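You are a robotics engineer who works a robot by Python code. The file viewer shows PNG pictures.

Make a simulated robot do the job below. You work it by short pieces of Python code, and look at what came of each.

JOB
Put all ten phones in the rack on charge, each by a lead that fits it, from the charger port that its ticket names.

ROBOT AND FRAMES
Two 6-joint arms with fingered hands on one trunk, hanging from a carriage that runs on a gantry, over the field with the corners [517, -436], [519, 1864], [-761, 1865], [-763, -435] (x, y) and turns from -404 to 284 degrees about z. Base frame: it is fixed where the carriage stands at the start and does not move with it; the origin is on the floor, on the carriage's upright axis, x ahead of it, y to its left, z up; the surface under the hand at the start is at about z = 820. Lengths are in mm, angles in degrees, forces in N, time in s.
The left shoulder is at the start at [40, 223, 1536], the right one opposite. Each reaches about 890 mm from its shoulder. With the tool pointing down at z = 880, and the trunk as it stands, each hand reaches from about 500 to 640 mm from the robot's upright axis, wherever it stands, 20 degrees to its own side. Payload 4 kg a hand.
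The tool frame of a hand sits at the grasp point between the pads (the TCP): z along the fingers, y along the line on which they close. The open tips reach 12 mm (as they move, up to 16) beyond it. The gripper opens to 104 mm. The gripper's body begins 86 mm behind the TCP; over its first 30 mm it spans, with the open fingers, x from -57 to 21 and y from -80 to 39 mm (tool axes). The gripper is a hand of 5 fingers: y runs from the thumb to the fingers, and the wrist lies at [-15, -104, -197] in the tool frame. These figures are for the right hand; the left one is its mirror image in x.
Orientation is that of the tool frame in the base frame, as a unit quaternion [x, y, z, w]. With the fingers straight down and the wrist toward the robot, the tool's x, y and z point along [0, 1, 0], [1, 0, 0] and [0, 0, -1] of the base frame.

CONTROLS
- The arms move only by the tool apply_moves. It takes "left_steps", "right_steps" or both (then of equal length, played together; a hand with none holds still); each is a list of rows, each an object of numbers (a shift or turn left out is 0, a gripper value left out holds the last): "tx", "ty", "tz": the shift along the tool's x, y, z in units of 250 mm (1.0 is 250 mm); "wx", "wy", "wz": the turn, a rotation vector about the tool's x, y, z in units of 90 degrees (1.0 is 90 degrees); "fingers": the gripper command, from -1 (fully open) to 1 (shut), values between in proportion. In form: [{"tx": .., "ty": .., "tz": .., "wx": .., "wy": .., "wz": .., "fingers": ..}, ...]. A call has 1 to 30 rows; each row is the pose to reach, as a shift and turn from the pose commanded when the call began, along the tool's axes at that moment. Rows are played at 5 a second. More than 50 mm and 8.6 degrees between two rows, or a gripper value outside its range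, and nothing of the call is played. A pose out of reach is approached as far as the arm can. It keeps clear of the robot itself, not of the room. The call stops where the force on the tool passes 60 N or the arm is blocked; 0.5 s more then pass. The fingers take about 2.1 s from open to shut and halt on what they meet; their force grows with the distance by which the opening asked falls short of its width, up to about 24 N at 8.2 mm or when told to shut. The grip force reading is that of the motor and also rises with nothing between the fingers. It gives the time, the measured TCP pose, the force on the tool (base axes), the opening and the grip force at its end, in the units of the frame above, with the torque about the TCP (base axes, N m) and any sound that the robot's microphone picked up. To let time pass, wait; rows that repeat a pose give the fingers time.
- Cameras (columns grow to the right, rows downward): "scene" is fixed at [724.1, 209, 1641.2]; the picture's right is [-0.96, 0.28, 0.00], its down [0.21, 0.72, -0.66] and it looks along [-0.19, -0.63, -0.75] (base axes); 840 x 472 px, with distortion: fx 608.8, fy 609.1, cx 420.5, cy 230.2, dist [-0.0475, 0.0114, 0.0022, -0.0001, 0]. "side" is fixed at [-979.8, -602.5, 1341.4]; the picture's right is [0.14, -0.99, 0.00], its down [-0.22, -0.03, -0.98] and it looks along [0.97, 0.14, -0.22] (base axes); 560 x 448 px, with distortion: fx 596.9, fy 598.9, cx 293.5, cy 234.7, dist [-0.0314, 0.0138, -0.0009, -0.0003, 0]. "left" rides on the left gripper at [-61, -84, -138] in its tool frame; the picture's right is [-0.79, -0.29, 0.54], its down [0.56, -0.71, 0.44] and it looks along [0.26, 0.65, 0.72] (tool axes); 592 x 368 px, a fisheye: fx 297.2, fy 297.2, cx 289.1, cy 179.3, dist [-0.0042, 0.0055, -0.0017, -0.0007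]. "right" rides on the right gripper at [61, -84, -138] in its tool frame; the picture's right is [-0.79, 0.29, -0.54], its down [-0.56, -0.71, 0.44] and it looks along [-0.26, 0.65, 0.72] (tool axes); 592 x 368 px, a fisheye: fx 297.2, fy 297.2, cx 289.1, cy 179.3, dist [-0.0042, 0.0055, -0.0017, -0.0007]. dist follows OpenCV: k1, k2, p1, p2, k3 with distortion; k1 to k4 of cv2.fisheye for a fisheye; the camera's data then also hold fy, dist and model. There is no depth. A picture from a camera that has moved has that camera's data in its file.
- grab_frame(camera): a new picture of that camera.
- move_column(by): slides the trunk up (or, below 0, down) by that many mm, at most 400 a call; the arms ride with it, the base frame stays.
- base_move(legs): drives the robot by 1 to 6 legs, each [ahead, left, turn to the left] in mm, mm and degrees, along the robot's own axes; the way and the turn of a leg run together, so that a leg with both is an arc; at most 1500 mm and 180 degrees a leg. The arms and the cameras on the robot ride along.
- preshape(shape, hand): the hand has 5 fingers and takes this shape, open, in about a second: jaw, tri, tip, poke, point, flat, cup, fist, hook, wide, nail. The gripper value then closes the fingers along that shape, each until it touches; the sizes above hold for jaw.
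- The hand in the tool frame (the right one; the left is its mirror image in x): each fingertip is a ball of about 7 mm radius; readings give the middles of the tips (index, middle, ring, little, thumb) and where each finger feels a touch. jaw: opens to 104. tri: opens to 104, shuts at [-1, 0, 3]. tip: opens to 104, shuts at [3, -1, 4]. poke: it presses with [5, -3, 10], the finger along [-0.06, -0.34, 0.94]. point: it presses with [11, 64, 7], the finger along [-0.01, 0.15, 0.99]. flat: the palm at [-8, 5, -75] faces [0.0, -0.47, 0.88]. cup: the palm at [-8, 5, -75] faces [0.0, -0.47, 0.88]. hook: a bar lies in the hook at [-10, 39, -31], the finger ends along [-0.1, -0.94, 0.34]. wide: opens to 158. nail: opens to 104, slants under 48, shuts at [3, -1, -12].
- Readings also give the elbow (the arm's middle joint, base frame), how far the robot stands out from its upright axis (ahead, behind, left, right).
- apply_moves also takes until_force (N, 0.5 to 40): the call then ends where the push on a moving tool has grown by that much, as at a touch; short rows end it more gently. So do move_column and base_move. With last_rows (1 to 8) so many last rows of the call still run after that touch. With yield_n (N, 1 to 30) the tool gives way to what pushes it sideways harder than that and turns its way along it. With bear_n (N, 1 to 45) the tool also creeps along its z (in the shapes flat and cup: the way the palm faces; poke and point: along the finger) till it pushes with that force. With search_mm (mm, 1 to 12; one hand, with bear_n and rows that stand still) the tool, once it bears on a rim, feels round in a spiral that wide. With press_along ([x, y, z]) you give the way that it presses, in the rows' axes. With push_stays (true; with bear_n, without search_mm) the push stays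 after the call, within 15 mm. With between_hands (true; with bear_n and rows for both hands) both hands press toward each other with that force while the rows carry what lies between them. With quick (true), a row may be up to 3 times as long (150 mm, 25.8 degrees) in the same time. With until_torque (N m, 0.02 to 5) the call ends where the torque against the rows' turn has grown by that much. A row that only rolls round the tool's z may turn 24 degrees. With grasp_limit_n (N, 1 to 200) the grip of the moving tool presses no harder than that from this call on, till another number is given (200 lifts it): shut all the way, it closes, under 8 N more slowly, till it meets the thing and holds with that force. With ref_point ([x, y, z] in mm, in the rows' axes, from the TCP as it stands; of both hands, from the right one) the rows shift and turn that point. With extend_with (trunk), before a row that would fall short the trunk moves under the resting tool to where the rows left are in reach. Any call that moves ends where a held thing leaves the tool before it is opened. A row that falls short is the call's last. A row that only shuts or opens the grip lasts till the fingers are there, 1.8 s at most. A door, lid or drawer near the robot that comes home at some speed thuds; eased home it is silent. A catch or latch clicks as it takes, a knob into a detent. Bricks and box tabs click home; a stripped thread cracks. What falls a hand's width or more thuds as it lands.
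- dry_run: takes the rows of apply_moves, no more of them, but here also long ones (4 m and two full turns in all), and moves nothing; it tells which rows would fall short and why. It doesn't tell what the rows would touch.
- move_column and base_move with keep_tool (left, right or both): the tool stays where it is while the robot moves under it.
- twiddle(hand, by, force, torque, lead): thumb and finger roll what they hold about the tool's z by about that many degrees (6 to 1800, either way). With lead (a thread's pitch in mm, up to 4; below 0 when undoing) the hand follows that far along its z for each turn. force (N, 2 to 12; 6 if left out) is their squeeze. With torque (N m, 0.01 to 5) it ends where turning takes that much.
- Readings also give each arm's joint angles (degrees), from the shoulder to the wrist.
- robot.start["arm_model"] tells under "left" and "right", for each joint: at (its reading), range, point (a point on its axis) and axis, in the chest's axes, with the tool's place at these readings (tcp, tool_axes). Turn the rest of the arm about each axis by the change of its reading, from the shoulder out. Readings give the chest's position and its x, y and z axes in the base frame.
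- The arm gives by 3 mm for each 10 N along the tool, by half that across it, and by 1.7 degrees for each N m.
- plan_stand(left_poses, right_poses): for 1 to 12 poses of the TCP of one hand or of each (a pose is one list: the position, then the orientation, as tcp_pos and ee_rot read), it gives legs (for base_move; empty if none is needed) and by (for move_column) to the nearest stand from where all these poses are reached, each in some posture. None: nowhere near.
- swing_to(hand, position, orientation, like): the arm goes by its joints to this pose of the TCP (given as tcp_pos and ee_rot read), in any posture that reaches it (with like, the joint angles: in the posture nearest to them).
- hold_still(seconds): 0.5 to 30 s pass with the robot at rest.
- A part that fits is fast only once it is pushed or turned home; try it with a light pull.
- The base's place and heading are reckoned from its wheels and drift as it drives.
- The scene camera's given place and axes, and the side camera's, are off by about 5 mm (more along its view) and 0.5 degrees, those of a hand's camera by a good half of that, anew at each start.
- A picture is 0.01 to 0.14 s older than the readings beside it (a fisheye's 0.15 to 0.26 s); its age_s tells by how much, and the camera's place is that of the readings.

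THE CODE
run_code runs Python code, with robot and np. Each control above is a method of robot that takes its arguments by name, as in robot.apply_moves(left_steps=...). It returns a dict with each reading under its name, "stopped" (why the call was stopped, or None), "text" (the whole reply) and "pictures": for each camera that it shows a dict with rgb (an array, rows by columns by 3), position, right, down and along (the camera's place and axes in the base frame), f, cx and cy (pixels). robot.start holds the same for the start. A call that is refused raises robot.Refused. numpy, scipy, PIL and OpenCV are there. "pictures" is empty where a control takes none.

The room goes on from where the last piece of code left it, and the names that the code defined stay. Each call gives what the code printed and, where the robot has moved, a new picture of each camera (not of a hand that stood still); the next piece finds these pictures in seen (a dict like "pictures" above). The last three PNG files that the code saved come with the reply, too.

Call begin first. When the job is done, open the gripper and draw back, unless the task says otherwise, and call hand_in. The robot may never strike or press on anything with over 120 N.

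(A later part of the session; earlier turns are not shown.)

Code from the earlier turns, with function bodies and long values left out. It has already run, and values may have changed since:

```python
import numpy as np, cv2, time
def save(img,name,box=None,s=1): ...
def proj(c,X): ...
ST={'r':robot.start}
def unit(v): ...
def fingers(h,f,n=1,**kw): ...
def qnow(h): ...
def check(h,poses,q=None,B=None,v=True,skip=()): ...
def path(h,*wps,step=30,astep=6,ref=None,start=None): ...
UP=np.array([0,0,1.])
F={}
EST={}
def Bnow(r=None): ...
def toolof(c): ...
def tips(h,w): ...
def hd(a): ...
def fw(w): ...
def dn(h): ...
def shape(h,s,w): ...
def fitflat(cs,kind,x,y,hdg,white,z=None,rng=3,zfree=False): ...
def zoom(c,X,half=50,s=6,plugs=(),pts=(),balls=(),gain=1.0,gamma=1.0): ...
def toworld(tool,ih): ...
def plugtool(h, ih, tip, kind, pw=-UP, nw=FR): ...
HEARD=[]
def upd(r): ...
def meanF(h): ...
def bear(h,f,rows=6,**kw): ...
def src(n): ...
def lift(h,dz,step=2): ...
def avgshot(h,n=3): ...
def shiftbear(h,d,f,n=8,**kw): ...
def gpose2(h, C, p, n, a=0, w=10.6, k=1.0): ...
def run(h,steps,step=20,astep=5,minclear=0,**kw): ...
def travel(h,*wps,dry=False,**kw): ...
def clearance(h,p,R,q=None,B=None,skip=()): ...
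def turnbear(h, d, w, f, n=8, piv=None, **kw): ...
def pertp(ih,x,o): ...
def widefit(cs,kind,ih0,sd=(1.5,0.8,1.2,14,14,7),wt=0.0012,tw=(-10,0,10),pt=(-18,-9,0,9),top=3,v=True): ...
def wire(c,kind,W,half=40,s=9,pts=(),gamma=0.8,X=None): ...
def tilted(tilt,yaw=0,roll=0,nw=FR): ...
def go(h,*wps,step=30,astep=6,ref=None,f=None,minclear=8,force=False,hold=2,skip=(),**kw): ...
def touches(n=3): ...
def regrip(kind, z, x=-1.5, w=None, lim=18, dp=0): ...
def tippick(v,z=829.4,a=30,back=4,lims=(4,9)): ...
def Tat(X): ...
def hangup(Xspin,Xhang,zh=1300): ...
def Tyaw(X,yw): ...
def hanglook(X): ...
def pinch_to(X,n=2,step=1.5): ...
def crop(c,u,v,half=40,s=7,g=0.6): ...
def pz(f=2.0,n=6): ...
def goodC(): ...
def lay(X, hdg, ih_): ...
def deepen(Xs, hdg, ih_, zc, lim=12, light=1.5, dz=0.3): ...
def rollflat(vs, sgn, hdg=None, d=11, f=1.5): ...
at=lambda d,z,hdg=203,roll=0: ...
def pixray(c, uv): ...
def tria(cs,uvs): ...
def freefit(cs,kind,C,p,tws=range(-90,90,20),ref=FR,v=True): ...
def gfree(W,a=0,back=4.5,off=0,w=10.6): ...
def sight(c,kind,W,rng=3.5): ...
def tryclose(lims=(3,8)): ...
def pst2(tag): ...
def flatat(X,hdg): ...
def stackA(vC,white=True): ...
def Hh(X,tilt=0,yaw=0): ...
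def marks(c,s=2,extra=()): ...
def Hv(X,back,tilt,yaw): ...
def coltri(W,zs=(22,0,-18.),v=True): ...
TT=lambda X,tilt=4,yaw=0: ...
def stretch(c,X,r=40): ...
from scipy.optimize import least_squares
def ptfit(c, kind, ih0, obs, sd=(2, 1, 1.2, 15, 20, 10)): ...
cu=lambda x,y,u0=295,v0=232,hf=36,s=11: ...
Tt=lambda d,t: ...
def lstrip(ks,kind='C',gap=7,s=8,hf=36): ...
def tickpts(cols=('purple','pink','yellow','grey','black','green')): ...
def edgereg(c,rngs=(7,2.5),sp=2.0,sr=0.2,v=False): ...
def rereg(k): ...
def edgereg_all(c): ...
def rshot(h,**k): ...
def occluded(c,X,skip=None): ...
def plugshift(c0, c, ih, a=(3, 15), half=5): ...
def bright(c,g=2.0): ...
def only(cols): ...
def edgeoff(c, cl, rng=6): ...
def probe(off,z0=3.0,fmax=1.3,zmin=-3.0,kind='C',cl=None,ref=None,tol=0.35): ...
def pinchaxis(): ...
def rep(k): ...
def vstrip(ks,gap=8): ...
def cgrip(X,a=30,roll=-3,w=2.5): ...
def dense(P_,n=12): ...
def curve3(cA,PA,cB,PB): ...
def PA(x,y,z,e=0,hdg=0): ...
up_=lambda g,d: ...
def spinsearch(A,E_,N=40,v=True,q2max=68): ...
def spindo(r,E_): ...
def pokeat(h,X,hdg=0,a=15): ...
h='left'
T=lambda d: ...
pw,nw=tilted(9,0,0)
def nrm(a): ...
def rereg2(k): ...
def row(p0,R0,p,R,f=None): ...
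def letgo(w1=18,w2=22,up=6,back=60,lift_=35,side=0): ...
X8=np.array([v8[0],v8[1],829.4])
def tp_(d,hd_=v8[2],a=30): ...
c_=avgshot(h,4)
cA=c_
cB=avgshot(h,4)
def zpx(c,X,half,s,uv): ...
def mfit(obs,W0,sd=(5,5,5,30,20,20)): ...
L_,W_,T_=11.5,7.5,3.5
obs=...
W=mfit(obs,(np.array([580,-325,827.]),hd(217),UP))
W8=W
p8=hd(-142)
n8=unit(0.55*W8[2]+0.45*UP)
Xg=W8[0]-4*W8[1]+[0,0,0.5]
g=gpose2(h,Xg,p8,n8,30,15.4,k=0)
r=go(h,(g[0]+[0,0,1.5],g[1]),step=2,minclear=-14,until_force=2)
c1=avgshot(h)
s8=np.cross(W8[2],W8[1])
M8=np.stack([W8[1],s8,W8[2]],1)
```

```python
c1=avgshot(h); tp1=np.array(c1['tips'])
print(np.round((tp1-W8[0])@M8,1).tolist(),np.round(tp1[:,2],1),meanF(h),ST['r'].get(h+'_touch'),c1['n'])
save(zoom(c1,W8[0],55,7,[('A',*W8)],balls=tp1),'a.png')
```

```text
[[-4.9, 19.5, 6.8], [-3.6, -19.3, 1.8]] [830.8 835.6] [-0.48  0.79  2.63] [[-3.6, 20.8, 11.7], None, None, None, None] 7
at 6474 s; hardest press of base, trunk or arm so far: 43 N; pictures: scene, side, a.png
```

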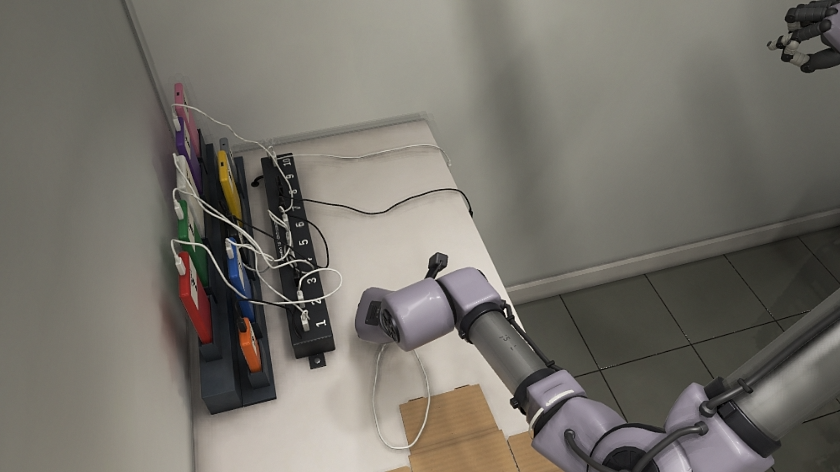

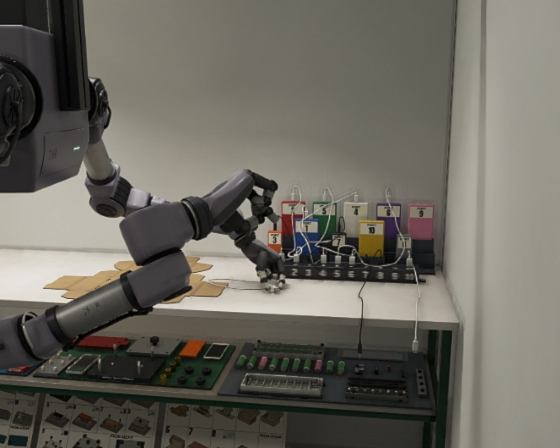

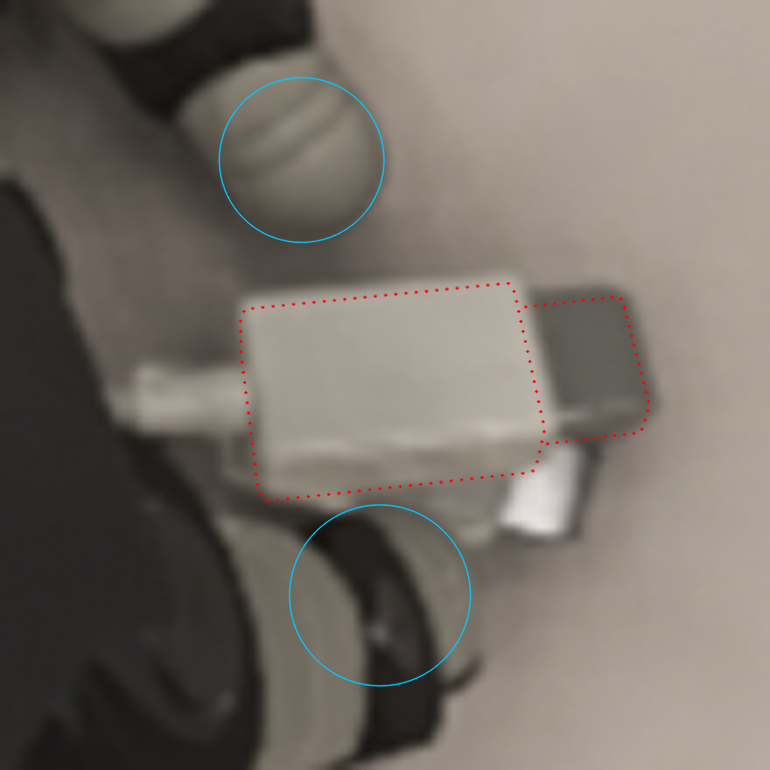

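```python
lift(h,12,3); lift(h,30,8); shape(h,'nail',26); EST[h]=None
n8=unit(0.75*W8[2]+0.25*UP); Xg=W8[0]-3*W8[1]+3.4*W8[2]
g=gpose2(h,Xg,p8,n8,8,15.4); print(clearance(h,*g)[:3],np.round([g[0]+g[1]@t for t in tips(h,26)],1))
go(h,(g[0]-15*p8+[0,0,35],g[1]),minclear=-4); c=avgshot(h); W8b=freefit([c],'A',W8[0],W8[1],tws=(0,),ref=W8[2]); print(c['n'],np.round((W8b[0]-W8[0])@M8,1))
go(h,(g[0]+[0,0,20],g[1]),minclear=-4); c=rshot(h); go(h,(g[0]+[0,0,9],g[1]),minclear=-8); c=rshot(h)
r=go(h,(g[0]+[0,0,3],g[1]),step=2,minclear=-14,until_force=3); bear(h,2.5,8); c1=avgshot(h); tp1=np.array(c1['tips'])
print(np.round((tp1-W8[0])@M8,1).tolist(),np.round(tp1[:,2],1),meanF(h),ST['r'].get(h+'_touch'),c1['n'])
save(zoom(c1,W8[0],55,7,[('A',*W8)],balls=tp1),'a.png')
```

```text
(8.2, 'table', 7) [[ 596.2 -339.8  827.9]
 [ 570.1 -309.5  836.8]]
[(0.375, [0.2, -1.9, 3.5, 6.8, -1.8, -0.4])]
8 [ 0.2 -1.9  3.5]
[[-3.3, 22.4, 4.0], [-5.0, -18.3, 2.2]] [827.3 835.9] [-0.03  0.79  4.01] [[-4.0, 22.3, -5.8], None, None, None, None] 5
at 6489 s; hardest press of base, trunk or arm so far: 43 N; pictures: scene, left, side, a.png
```

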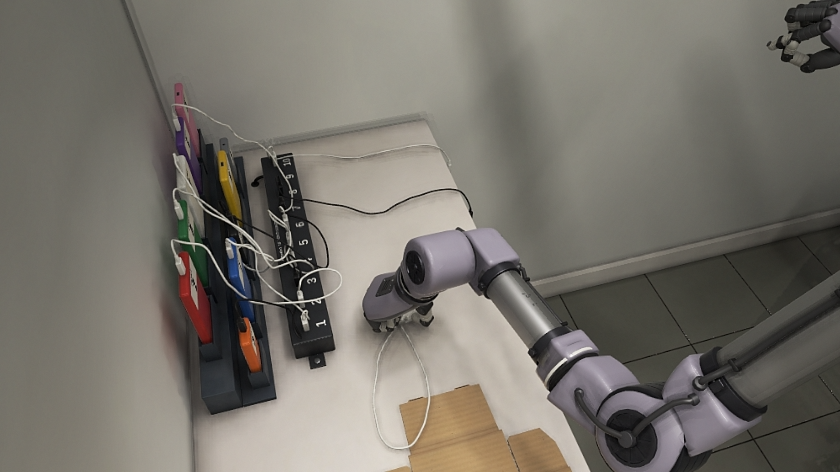

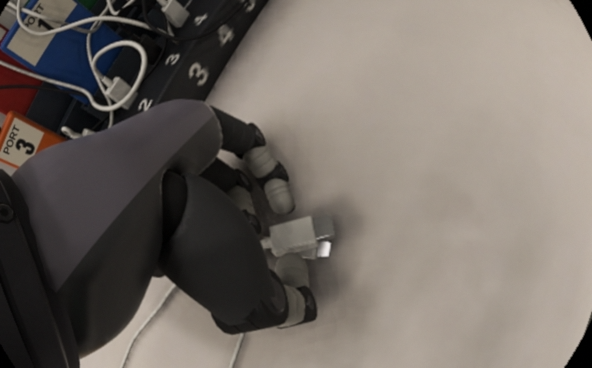

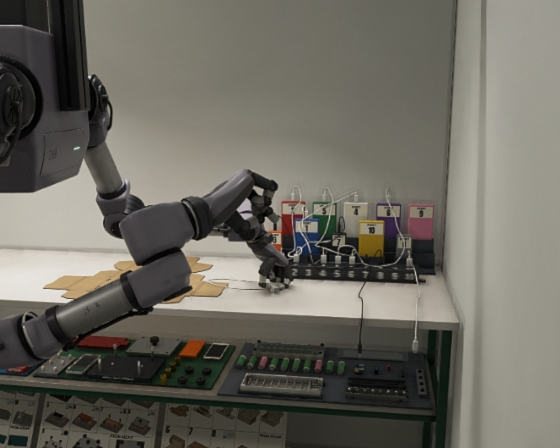

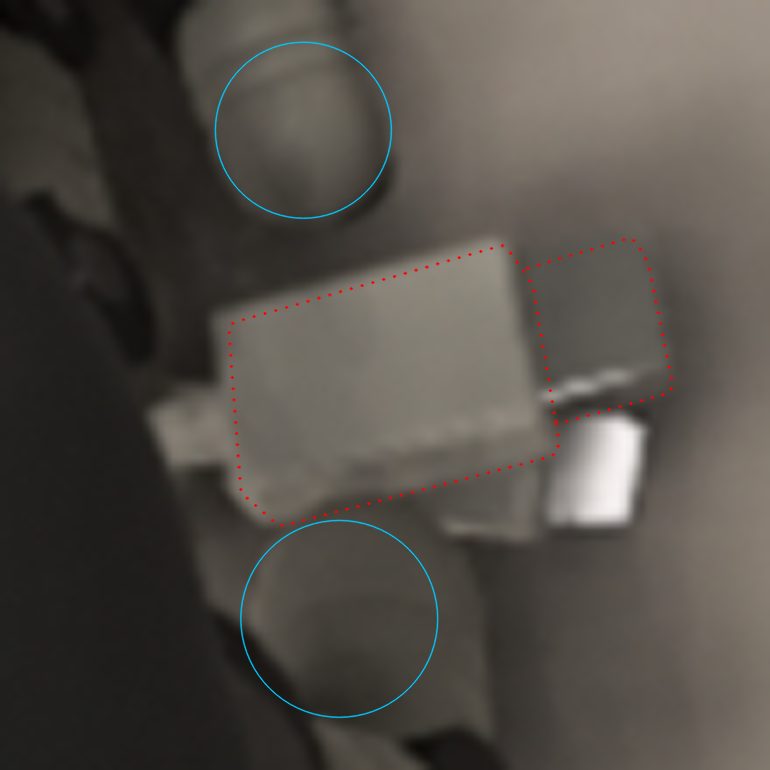

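```python
for lim in (4,9): upd(robot.apply_moves(**{h+'_steps':[{'fingers':1.0}]*6},bear_n=2,press_along=dn(h),grasp_limit_n=lim)); EST[h]=None
c2=avgshot(h); print(*touches(2)); lift(h,16,4); c3=avgshot(h); print(*touches(2))
ih0=(np.array([-3.5,-2.1,-8.3]),unit([-0.98,-0.18,0.14]),unit([-0.14,0,-1.]))
i2=widefit([c3],'A',ih0,sd=(2,1,1.5,10,10,7),pt=(-8,0,8),tw=(-10,0,10)); print(i2)
save(np.hstack([zoom(c2,W8[0],50,6),wire(c3,'A',toworld(toolof(c3),i2),50,6,gamma=0.8),zoom(c3,W8[0],50,6)]),'a.png')
```

```text
[ -6.    5.8 -12.2] [ -1.4 -10.2 -12. ] 10.7 [[-6.6, 9.6, -12.3], [0.3, -14.9, -13.9]]
[ -6.2   4.8 -11.8] [ -1.3 -10.1 -13.3] 9.9 [[-7.3, 9.2, -12.0], [0.3, -14.9, -13.9]]
 wide [(0.218, [2.5, 1.1, 1.3, -0.3, 9.3, -1.7]), (0.215, [2.3, 1.3, 0.3, -0.2, 8.1, -1.2]), (0.204, [3.1, 0.7, 0.9, -2.5, 1.6, -3.9])]
(array([-6.31, -1.48, -9.08]), array([-0.93, -0.21,  0.3 ]), array([-0.29, -0.03, -0.96]))
at 6498 s; hardest press of base, trunk or arm so far: 43 N; pictures: scene, left, side, a.png
```

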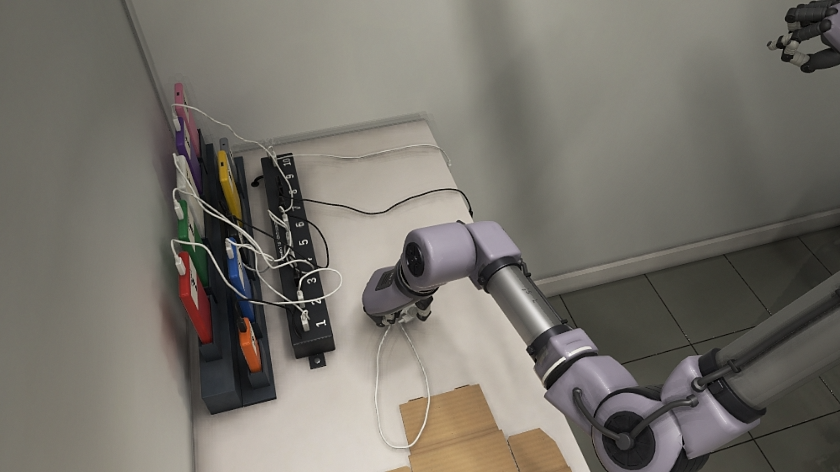

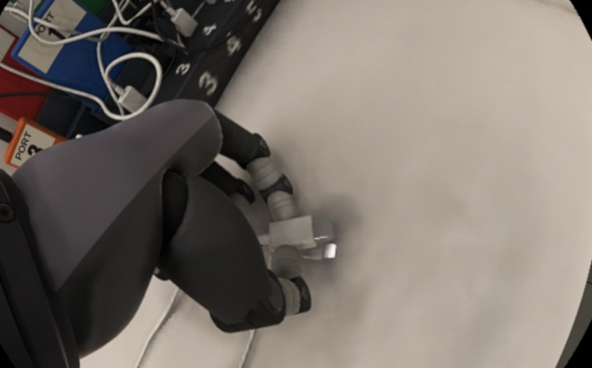

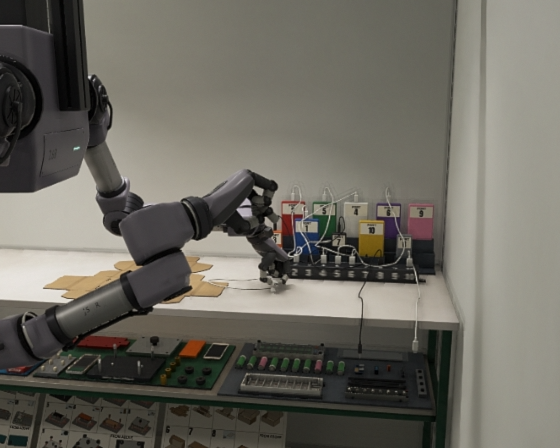

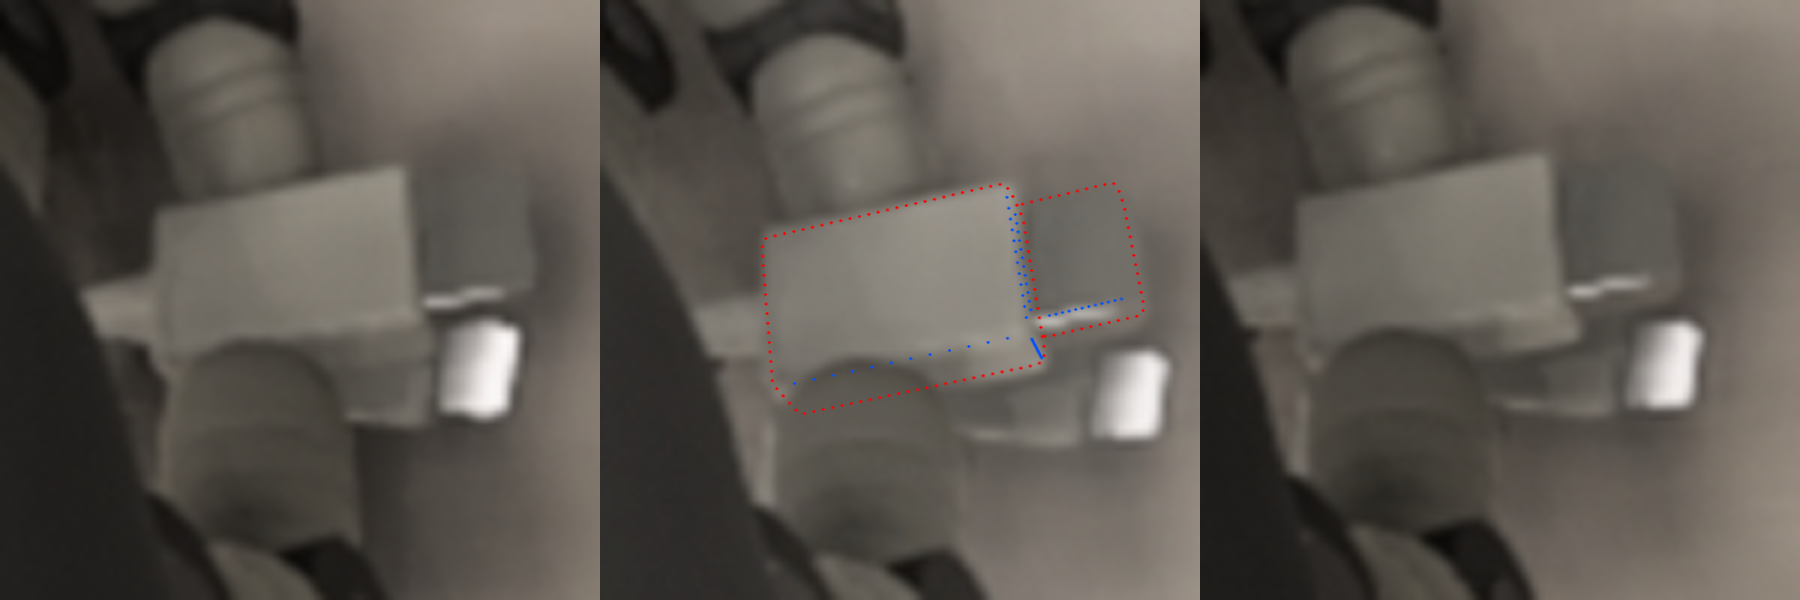

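```python
ih=i2
go(h,flatat(np.array([578,-322,852.])-22*hd(200)+20*np.cross(UP,hd(200))*-1*-1,200),step=8,minclear=0); c1=avgshot(h,4); print(c1['n'])
vC,sC=fitflat([c1],'C',578,-322,196,True,rng=6); print(vC,sC)
i3=widefit([c1],'A',ih,sd=(1.2,0.8,0.8,6,8,5),pt=(-8,0,8),tw=(-6,0,6)); print(ih,i3)
save(np.hstack([wire(c1,'A',toworld(toolof(c1),i3),45,7),zoom(c1,np.array([vC[0],vC[1],823.]),45,7,[('C',np.array([vC[0],vC[1],822.9]),hd(vC[2]),UP)])]),'a.png')
```

```text
8
[ 580.48 -321.33  194.86] 0.3517162362346652
 wide [(0.343, [0.8, 0.7, 0.3, -4.3, -0.3, -0.3]), (0.336, [1.2, 0.2, 0.5, -1.4, -4.0, -0.4]), (0.304, [0.7, 1.3, 0.4, 0.5, 5.0, 0.9])]
(array([-6.31, -1.48, -9.08]), array([-0.93, -0.21,  0.3 ]), array([-0.29, -0.03, -0.96])) (array([-7.27, -0.94, -9.13]), array([-0.93, -0.21,  0.29]), array([-0.3 ,  0.05, -0.95]))
at 6500 s; hardest press of base, trunk or arm so far: 43 N; pictures: scene, left, side, a.png
```

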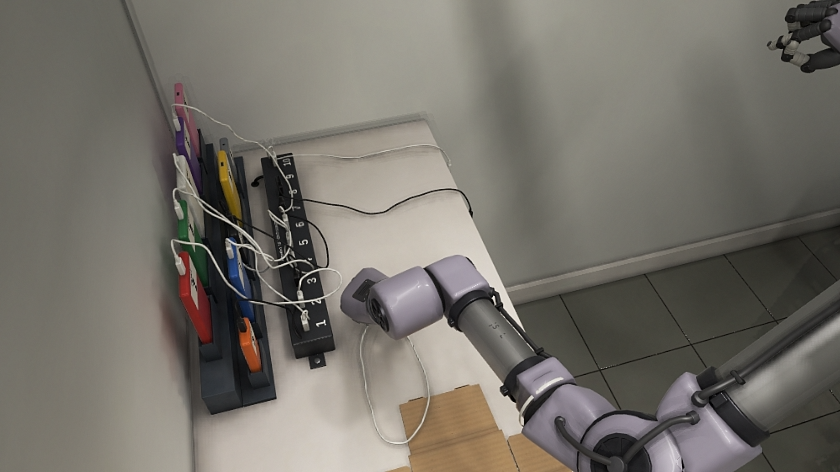

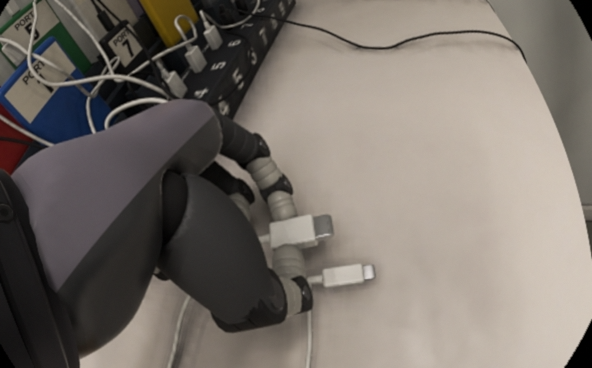

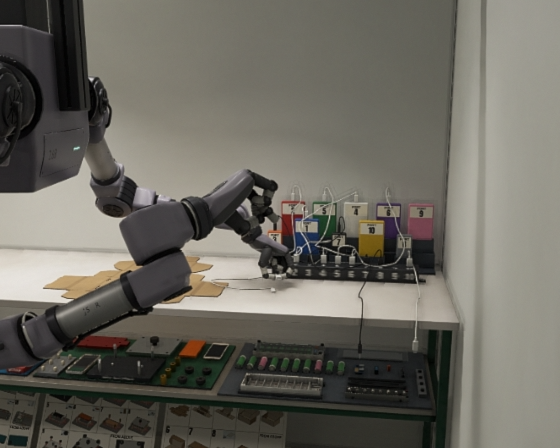

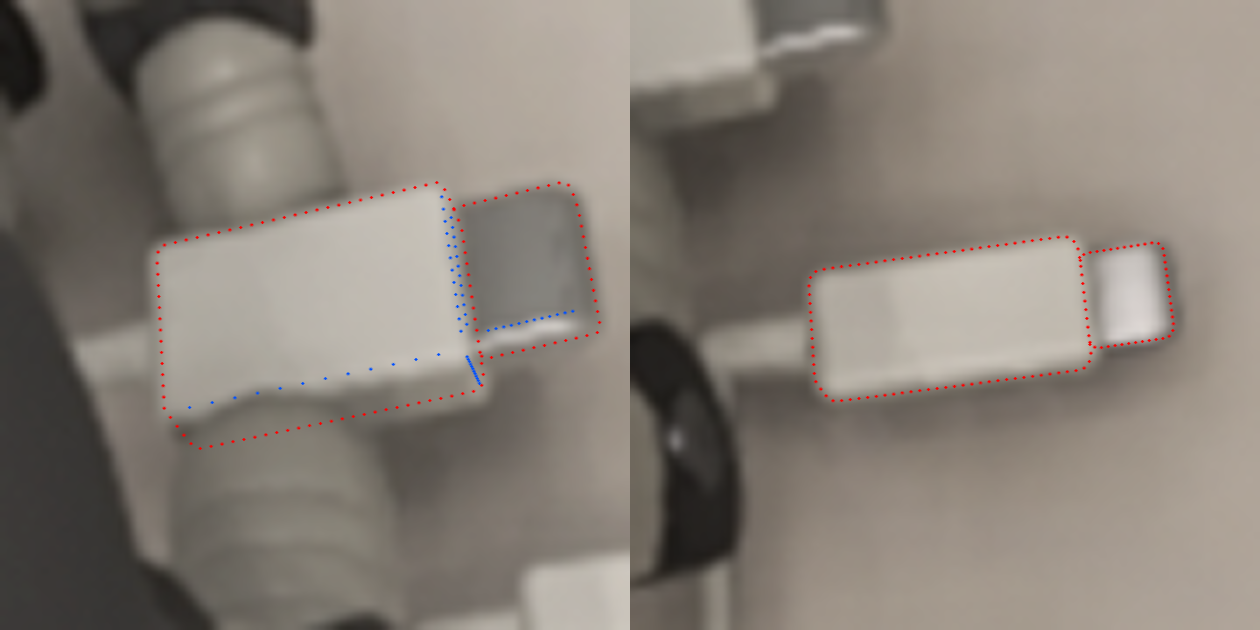

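```python
ih=(0.5*(ih[0]+i3[0])+[-0.2,0,0],i3[1],unit(ih[2]+i3[2])); X=np.array([vC[0],vC[1],829.4])-0.3*np.cross(UP,hd(vC[2]))
go(h,flatat(X+[0,0,10],vC[2]+2),step=8,minclear=-3); c=rshot(h); go(h,flatat(X+[0,0,2.5],vC[2]+2),step=3,minclear=-5); c=rshot(h); print(toworld(toolof(c),ih)[0]-X)
bear(h,1.5,8); c1=avgshot(h); print(toworld(toolof(c1),ih)[0]-X,meanF(h),ST['r'].get(h+'_touch'),c1['n'])
save(np.hstack([zoom(c,X,45,7,[('C',np.array([vC[0],vC[1],822.9]),hd(vC[2]),UP)]),zoom(c1,X,45,7,[('C',np.array([vC[0],vC[1],822.9]),hd(vC[2]),UP)])]),'a.png')
```

```text
[ 0.17 -0.7   5.19]
[ 0.27 -0.86 -0.11] [ 0.28  0.18 -0.09] [[-6.2, 5.1, -12.0], None, None, None, [-1.6, -10.0, -13.0]] 6
at 6507 s; hardest press of base, trunk or arm so far: 43 N; pictures: scene, left, side, a.png
```

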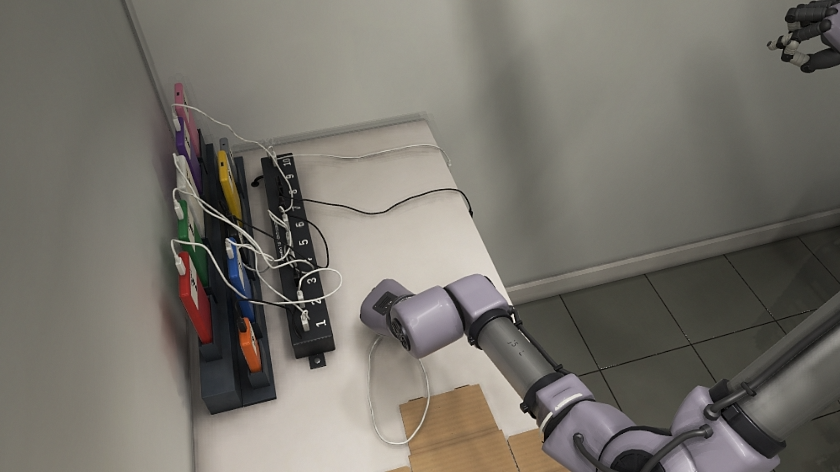

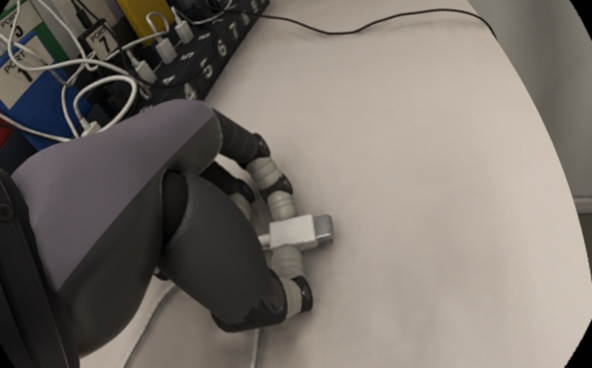

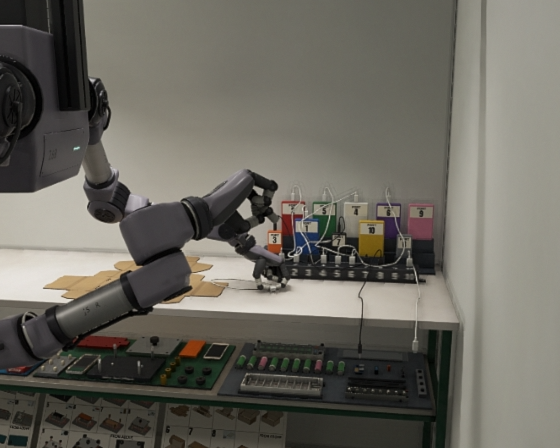

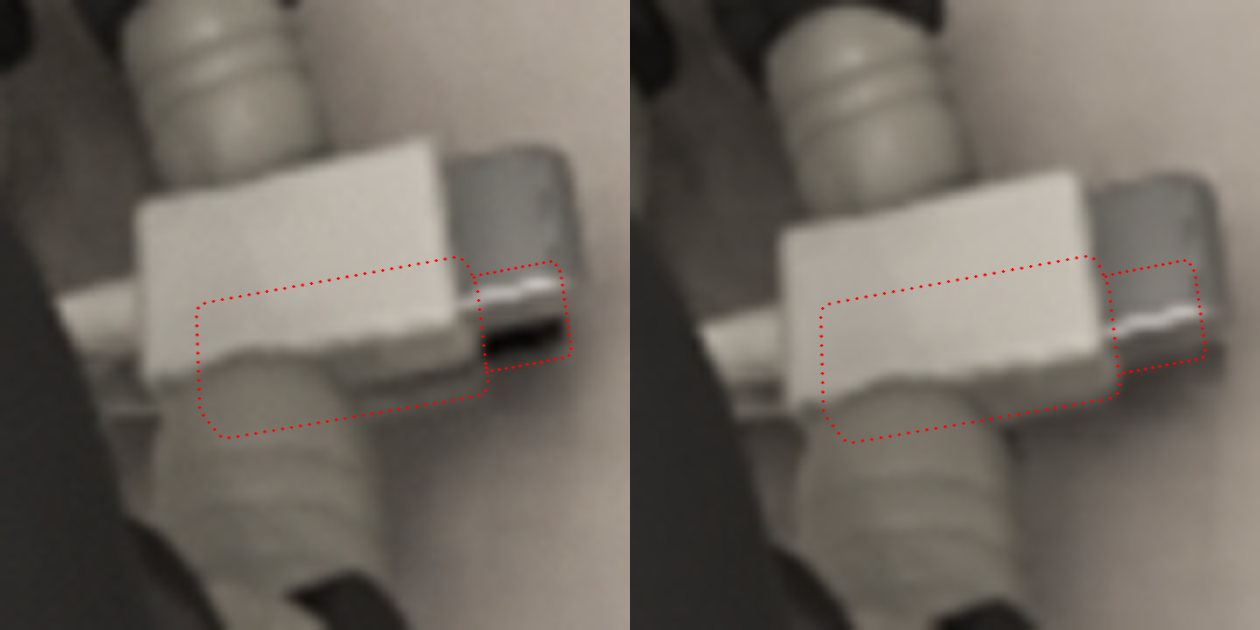

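```python
shiftbear(h,-0.8*np.cross(UP,hd(vC[2])),1.5) if False else turnbear(h,(-0.8*np.cross(UP,hd(vC[2])))[:2],(0,0,0),1.5,n=8)
upd(robot.hold_still(seconds=0.6)); c1=avgshot(h); print(toworld(toolof(c1),ih)[0]-X,meanF(h),ST['r'].get(h+'_touch'),c1['n'])
for w_ in (14,18,26): upd(robot.apply_moves(**{h+'_steps':[{'fingers':fw(w_)}]*4}))
EST[h]=None; c2=avgshot(h); lift(h,12,3); lift(h,25,8); shape(h,'tip',26); EST[h]=None
g=gpose2(h,X,hd(vC[2]),UP,25,15.4,k=0); go(h,(g[0]-20*hd(vC[2])+[0,0,28],g[1]),minclear=0); c_=avgshot(h,4); v,s_=fitflat([c_],'A',X[0],X[1],vC[2],True,z=829.4,rng=3); print(v,s_,c_['n'])
W=(np.array([v[0],v[1],829.4]),hd(v[2]),UP); save(np.hstack([zoom(c1,X,45,6),zoom(c2,X,45,6),wire(c_,'A',W,45,6,gamma=0.9)]),'a.png')
```

```text
[ 0.39 -1.01 -0.73] [-0.13 -0.12  1.58] [[-5.7, 4.8, -13.0], None, None, None, [-0.6, -10.8, -12.7]] 6
[ 578.63 -324.72  206.39] 0.29767715999353606 11
at 6522 s; hardest press of base, trunk or arm so far: 43 N; pictures: scene, left, side, a.png
```

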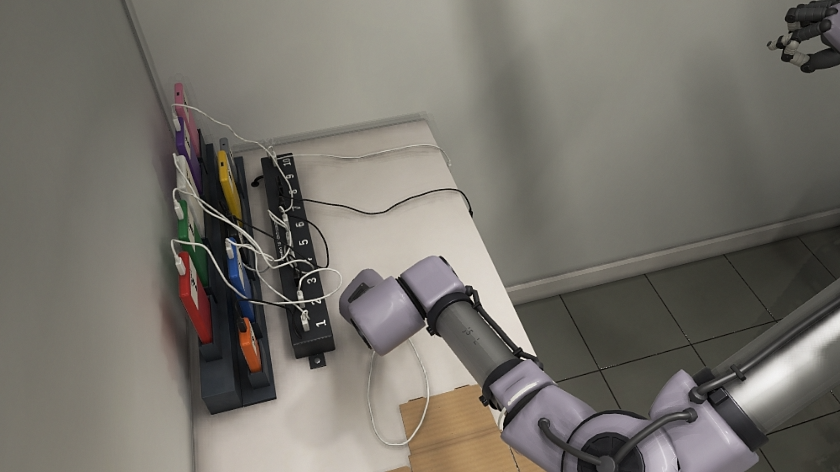

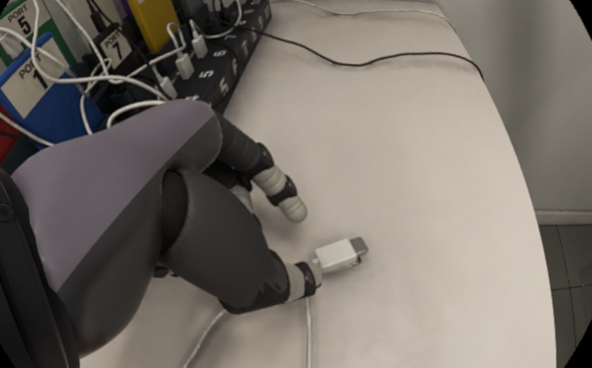

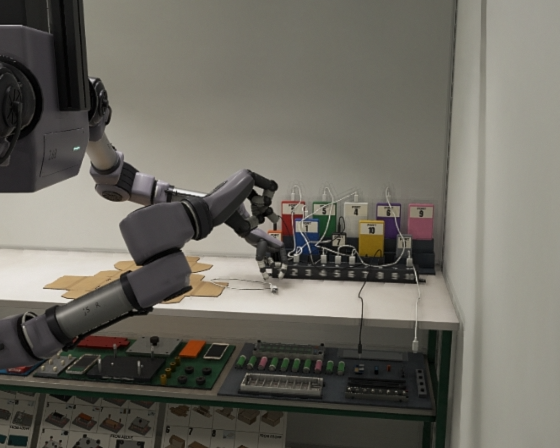

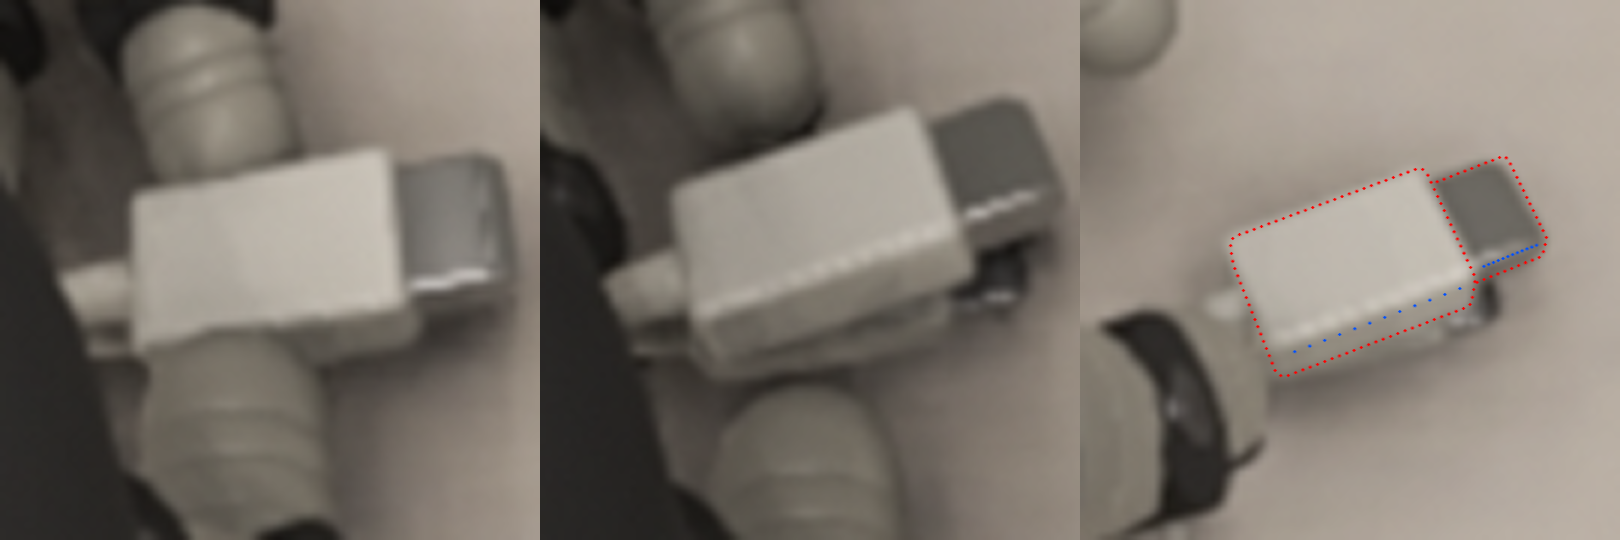

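```python
p8=hd(v[2]); X8=np.array([v[0],v[1],829.4]); s8=np.cross(UP,p8); n8=unit(UP+0.04*s8); M8=np.stack([p8,s8,UP],1)
g=gpose2(h,X8-3.5*p8,p8,n8,28,15.4,k=0); print(clearance(h,*g)[:3])
go(h,(g[0]+[0,0,20],g[1]),minclear=-4); c=rshot(h); go(h,(g[0]+[0,0,8],g[1]),minclear=-8); c=rshot(h)
r=go(h,(g[0]+[0,0,0.0],g[1]),step=1.5,minclear=-14,until_force=1.5); c1=avgshot(h); tp1=np.array(c1['tips'])
print(np.round((tp1-X8)@M8,1).tolist(),np.round(tp1[:,2],1),meanF(h),ST['r'].get(h+'_touch'),c1['n'],ST['r'][h+'_fingertips'][::4])
save(zoom(c1,X8,55,7,[('A',X8,p8,UP)],balls=tp1),'a.png')
```

```text
(19.0, 'table', 18)
[[-5.6, 19.9, -0.5], [-4.3, -21.4, 2.7]] [828.9 832.1] [-0.03  0.17  0.34] [[-2.9, 21.0, 12.1], None, None, None, None] 5 [[-6.9, 19.6, 4.5], [-0.5, -21.3, 2.4]]
at 6528 s; hardest press of base, trunk or arm so far: 43 N; pictures: scene, left, side, a.png
```

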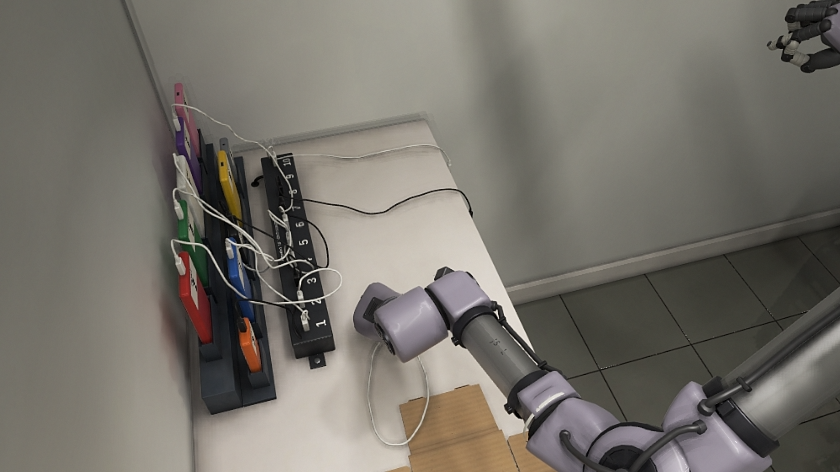

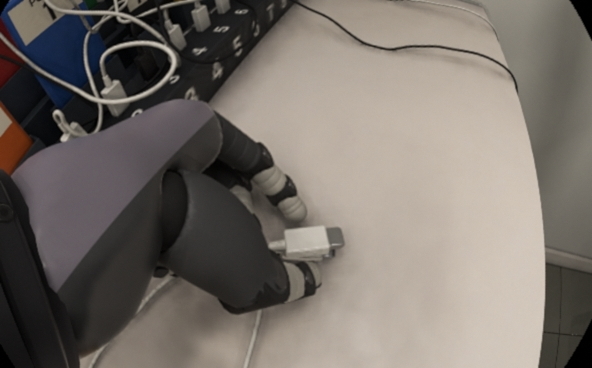

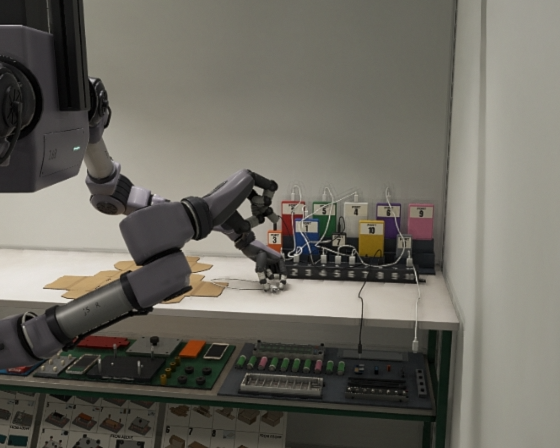

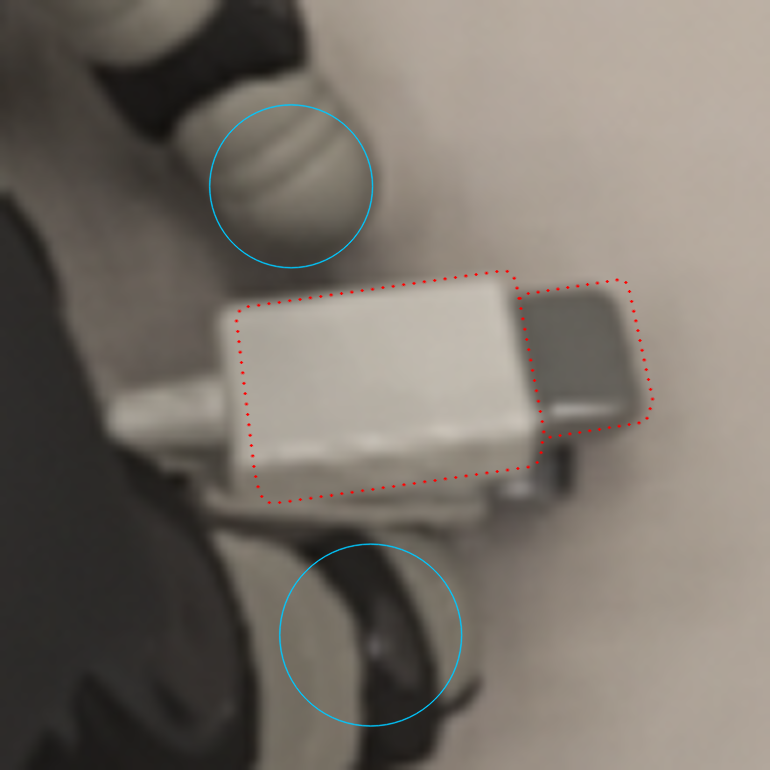

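```python
for l_ in (4,9): upd(robot.apply_moves(**{h+'_steps':[{'fingers':1.0}]*6},grasp_limit_n=l_)); EST[h]=None
c2=avgshot(h); print(*touches(2),meanF(h)); vv,s_=fitflat([c2],'A',*v,True,z=829.6,rng=1.5); pT,RT=toolof(c2); ih0=(RT.T@(np.array([vv[0],vv[1],829.6])-pT),RT.T@hd(vv[2]),RT.T@n8)
lift(h,15,4); c3=avgshot(h,4); print(*touches(2)); i2=widefit([c3],'A',ih0,sd=(1.5,1,1.2,10,8,6),pt=(-6,0,6),tw=(-10,0,10)); print(ih0,i2)
save(np.hstack([zoom(c2,X8,45,7),wire(c3,'A',toworld(toolof(c3),i2),45,7,gamma=0.9)]),'a.png')
```

```text
[-4.8  7.4  4.4] [  0.6 -10.    5.2] 7.2 [[-6.8, 10.2, 4.2], [1.2, -13.8, 2.6]] [-0.2  -0.09  2.31]
[-5.8  7.2  3.9] [-1.2 -7.9  3.5] 7.1 [[-6.3, 11.0, 5.1], [0.4, -13.4, 3.1]]
 wide [(0.316, [0.3, 0.8, -0.1, -0.9, -5.3, -4.3]), (0.301, [0.1, -0.0, 0.4, -5.4, 0.0, -0.7]), (0.295, [0.1, 0.3, 0.8, -1.0, 5.1, 0.6])]
(array([-6.59,  0.56,  7.05]), array([-0.85, -0.21,  0.48]), array([-0.47, -0.07, -0.88])) (array([-7.05,  0.93,  6.97]), array([-0.87, -0.29,  0.39]), array([-0.39, -0.04, -0.92]))
at 6536 s; hardest press of base, trunk or arm so far: 43 N; pictures: scene, left, side, a.png
```

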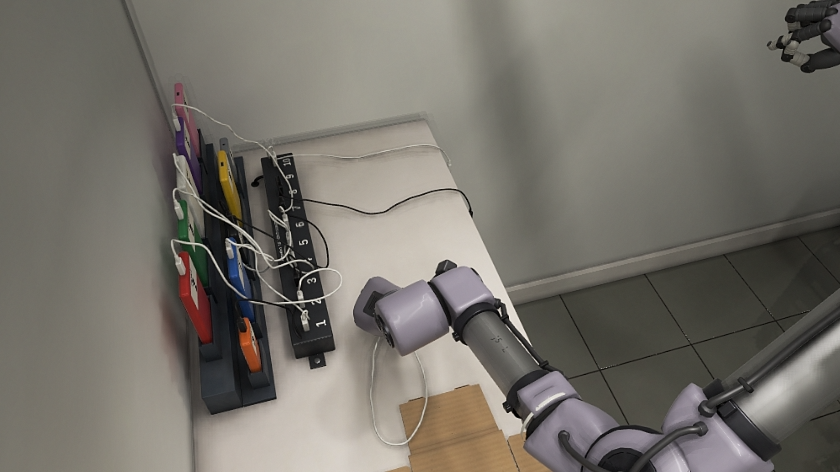

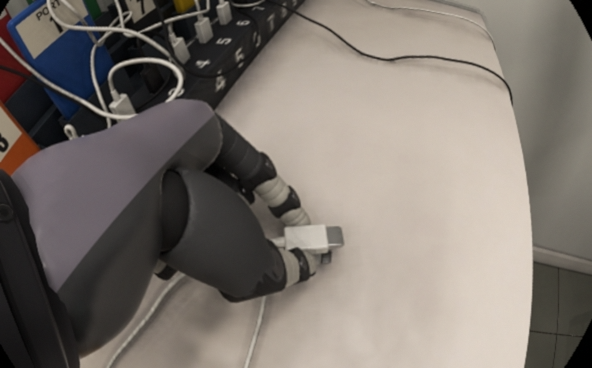

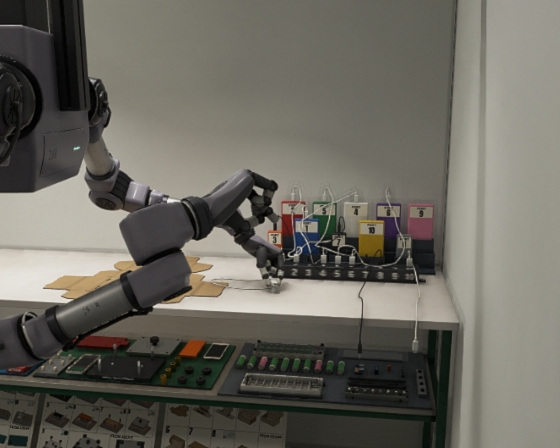

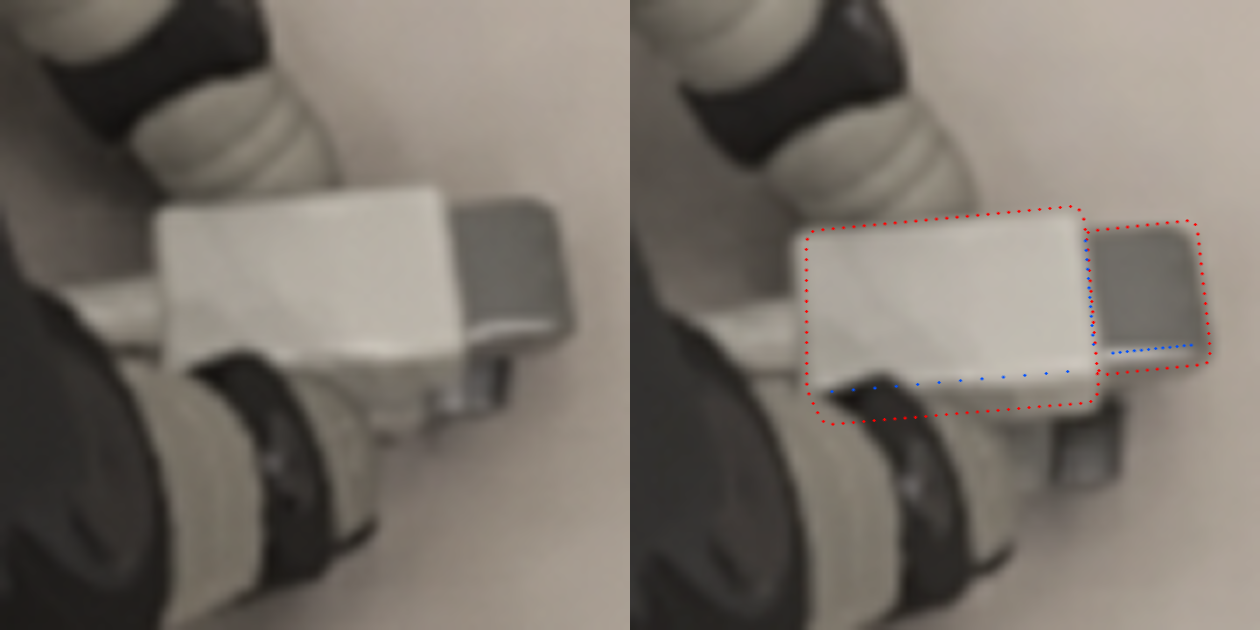

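```python
ih=(0.5*(ih0[0]+i2[0]),unit(ih0[1]+i2[1]),unit(ih0[2]+i2[2])); fingers(h,1.0,4,grasp_limit_n=11); EST[h]=None
port=sock=F['p9']['X']; T=lambda d:plugtool(h,ih,port+np.array(d,float),'A',pw,nw); pw,nw=tilted(0,0,15)
ws=[PA(570,-325,890,0,205),PA(560,-330,970,-25,200),PA(555,-340,1050,-60,190),Tat((550,-360,1120))]; pw,nw=tilted(0,0,28); ws+=[Tat((540,-400,1220)),Tat((520,-440,1300)),Tat((470,-560,1300))]
print([clearance(h,*g)[:3] for g in ws])
st_=travel(h,*ws,dry=True)
```

```text
[(74.1, 'charger', 13), (167.9, 'table', 10), (242.3, 'table', 10), (310.2, 'table', 4), (327.5, 'wally', 0), (287.5, 'wally', 0), (167.5, 'wally', 0)]
  stand [ -50.   80. 1440.  -90.] poses 16 score 20 [ 54   9  68 -41 -79 -42]
at 6537 s; hardest press of base, trunk or arm so far: 43 N; pictures: scene, side
```

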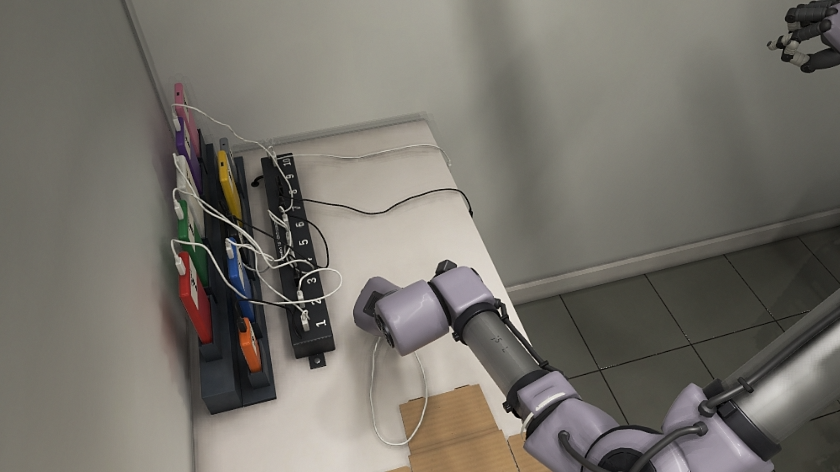

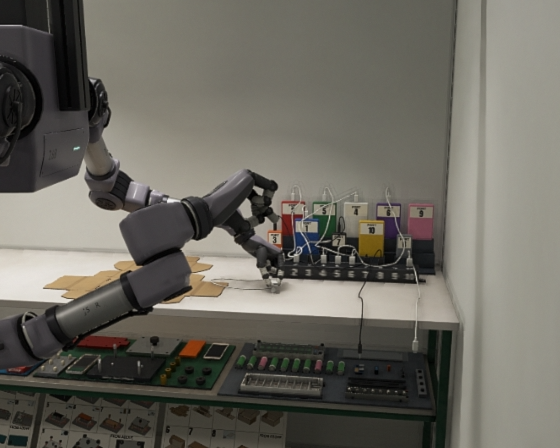

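```python
run(h,st_,step=12); upd(robot.hold_still(seconds=3)); print(*touches(2),HEARD[-1],meanF(h),Bnow(),np.round(qnow(h)))
c1=avgshot(h,4); save(wire(c1,'A',toworld(toolof(c1),ih),70,6,gamma=0.7),'a.png')
```

```text
[-6.1  8.2  4.4] [-1.2 -8.4  4.5] 6.0 [[-5.6, 11.9, 3.8], [0.3, -13.1, 3.2]] (6425.8, 'heard: snap') [ 0.13  0.13 -0.09] [ -49.87   79.63 1438.8   -90.17] [ 54.   9.   0.  68. -40. -79. -42.]
at 6561 s; hardest press of base, trunk or arm so far: 43 N; pictures: scene, right, left, side, a.png
```

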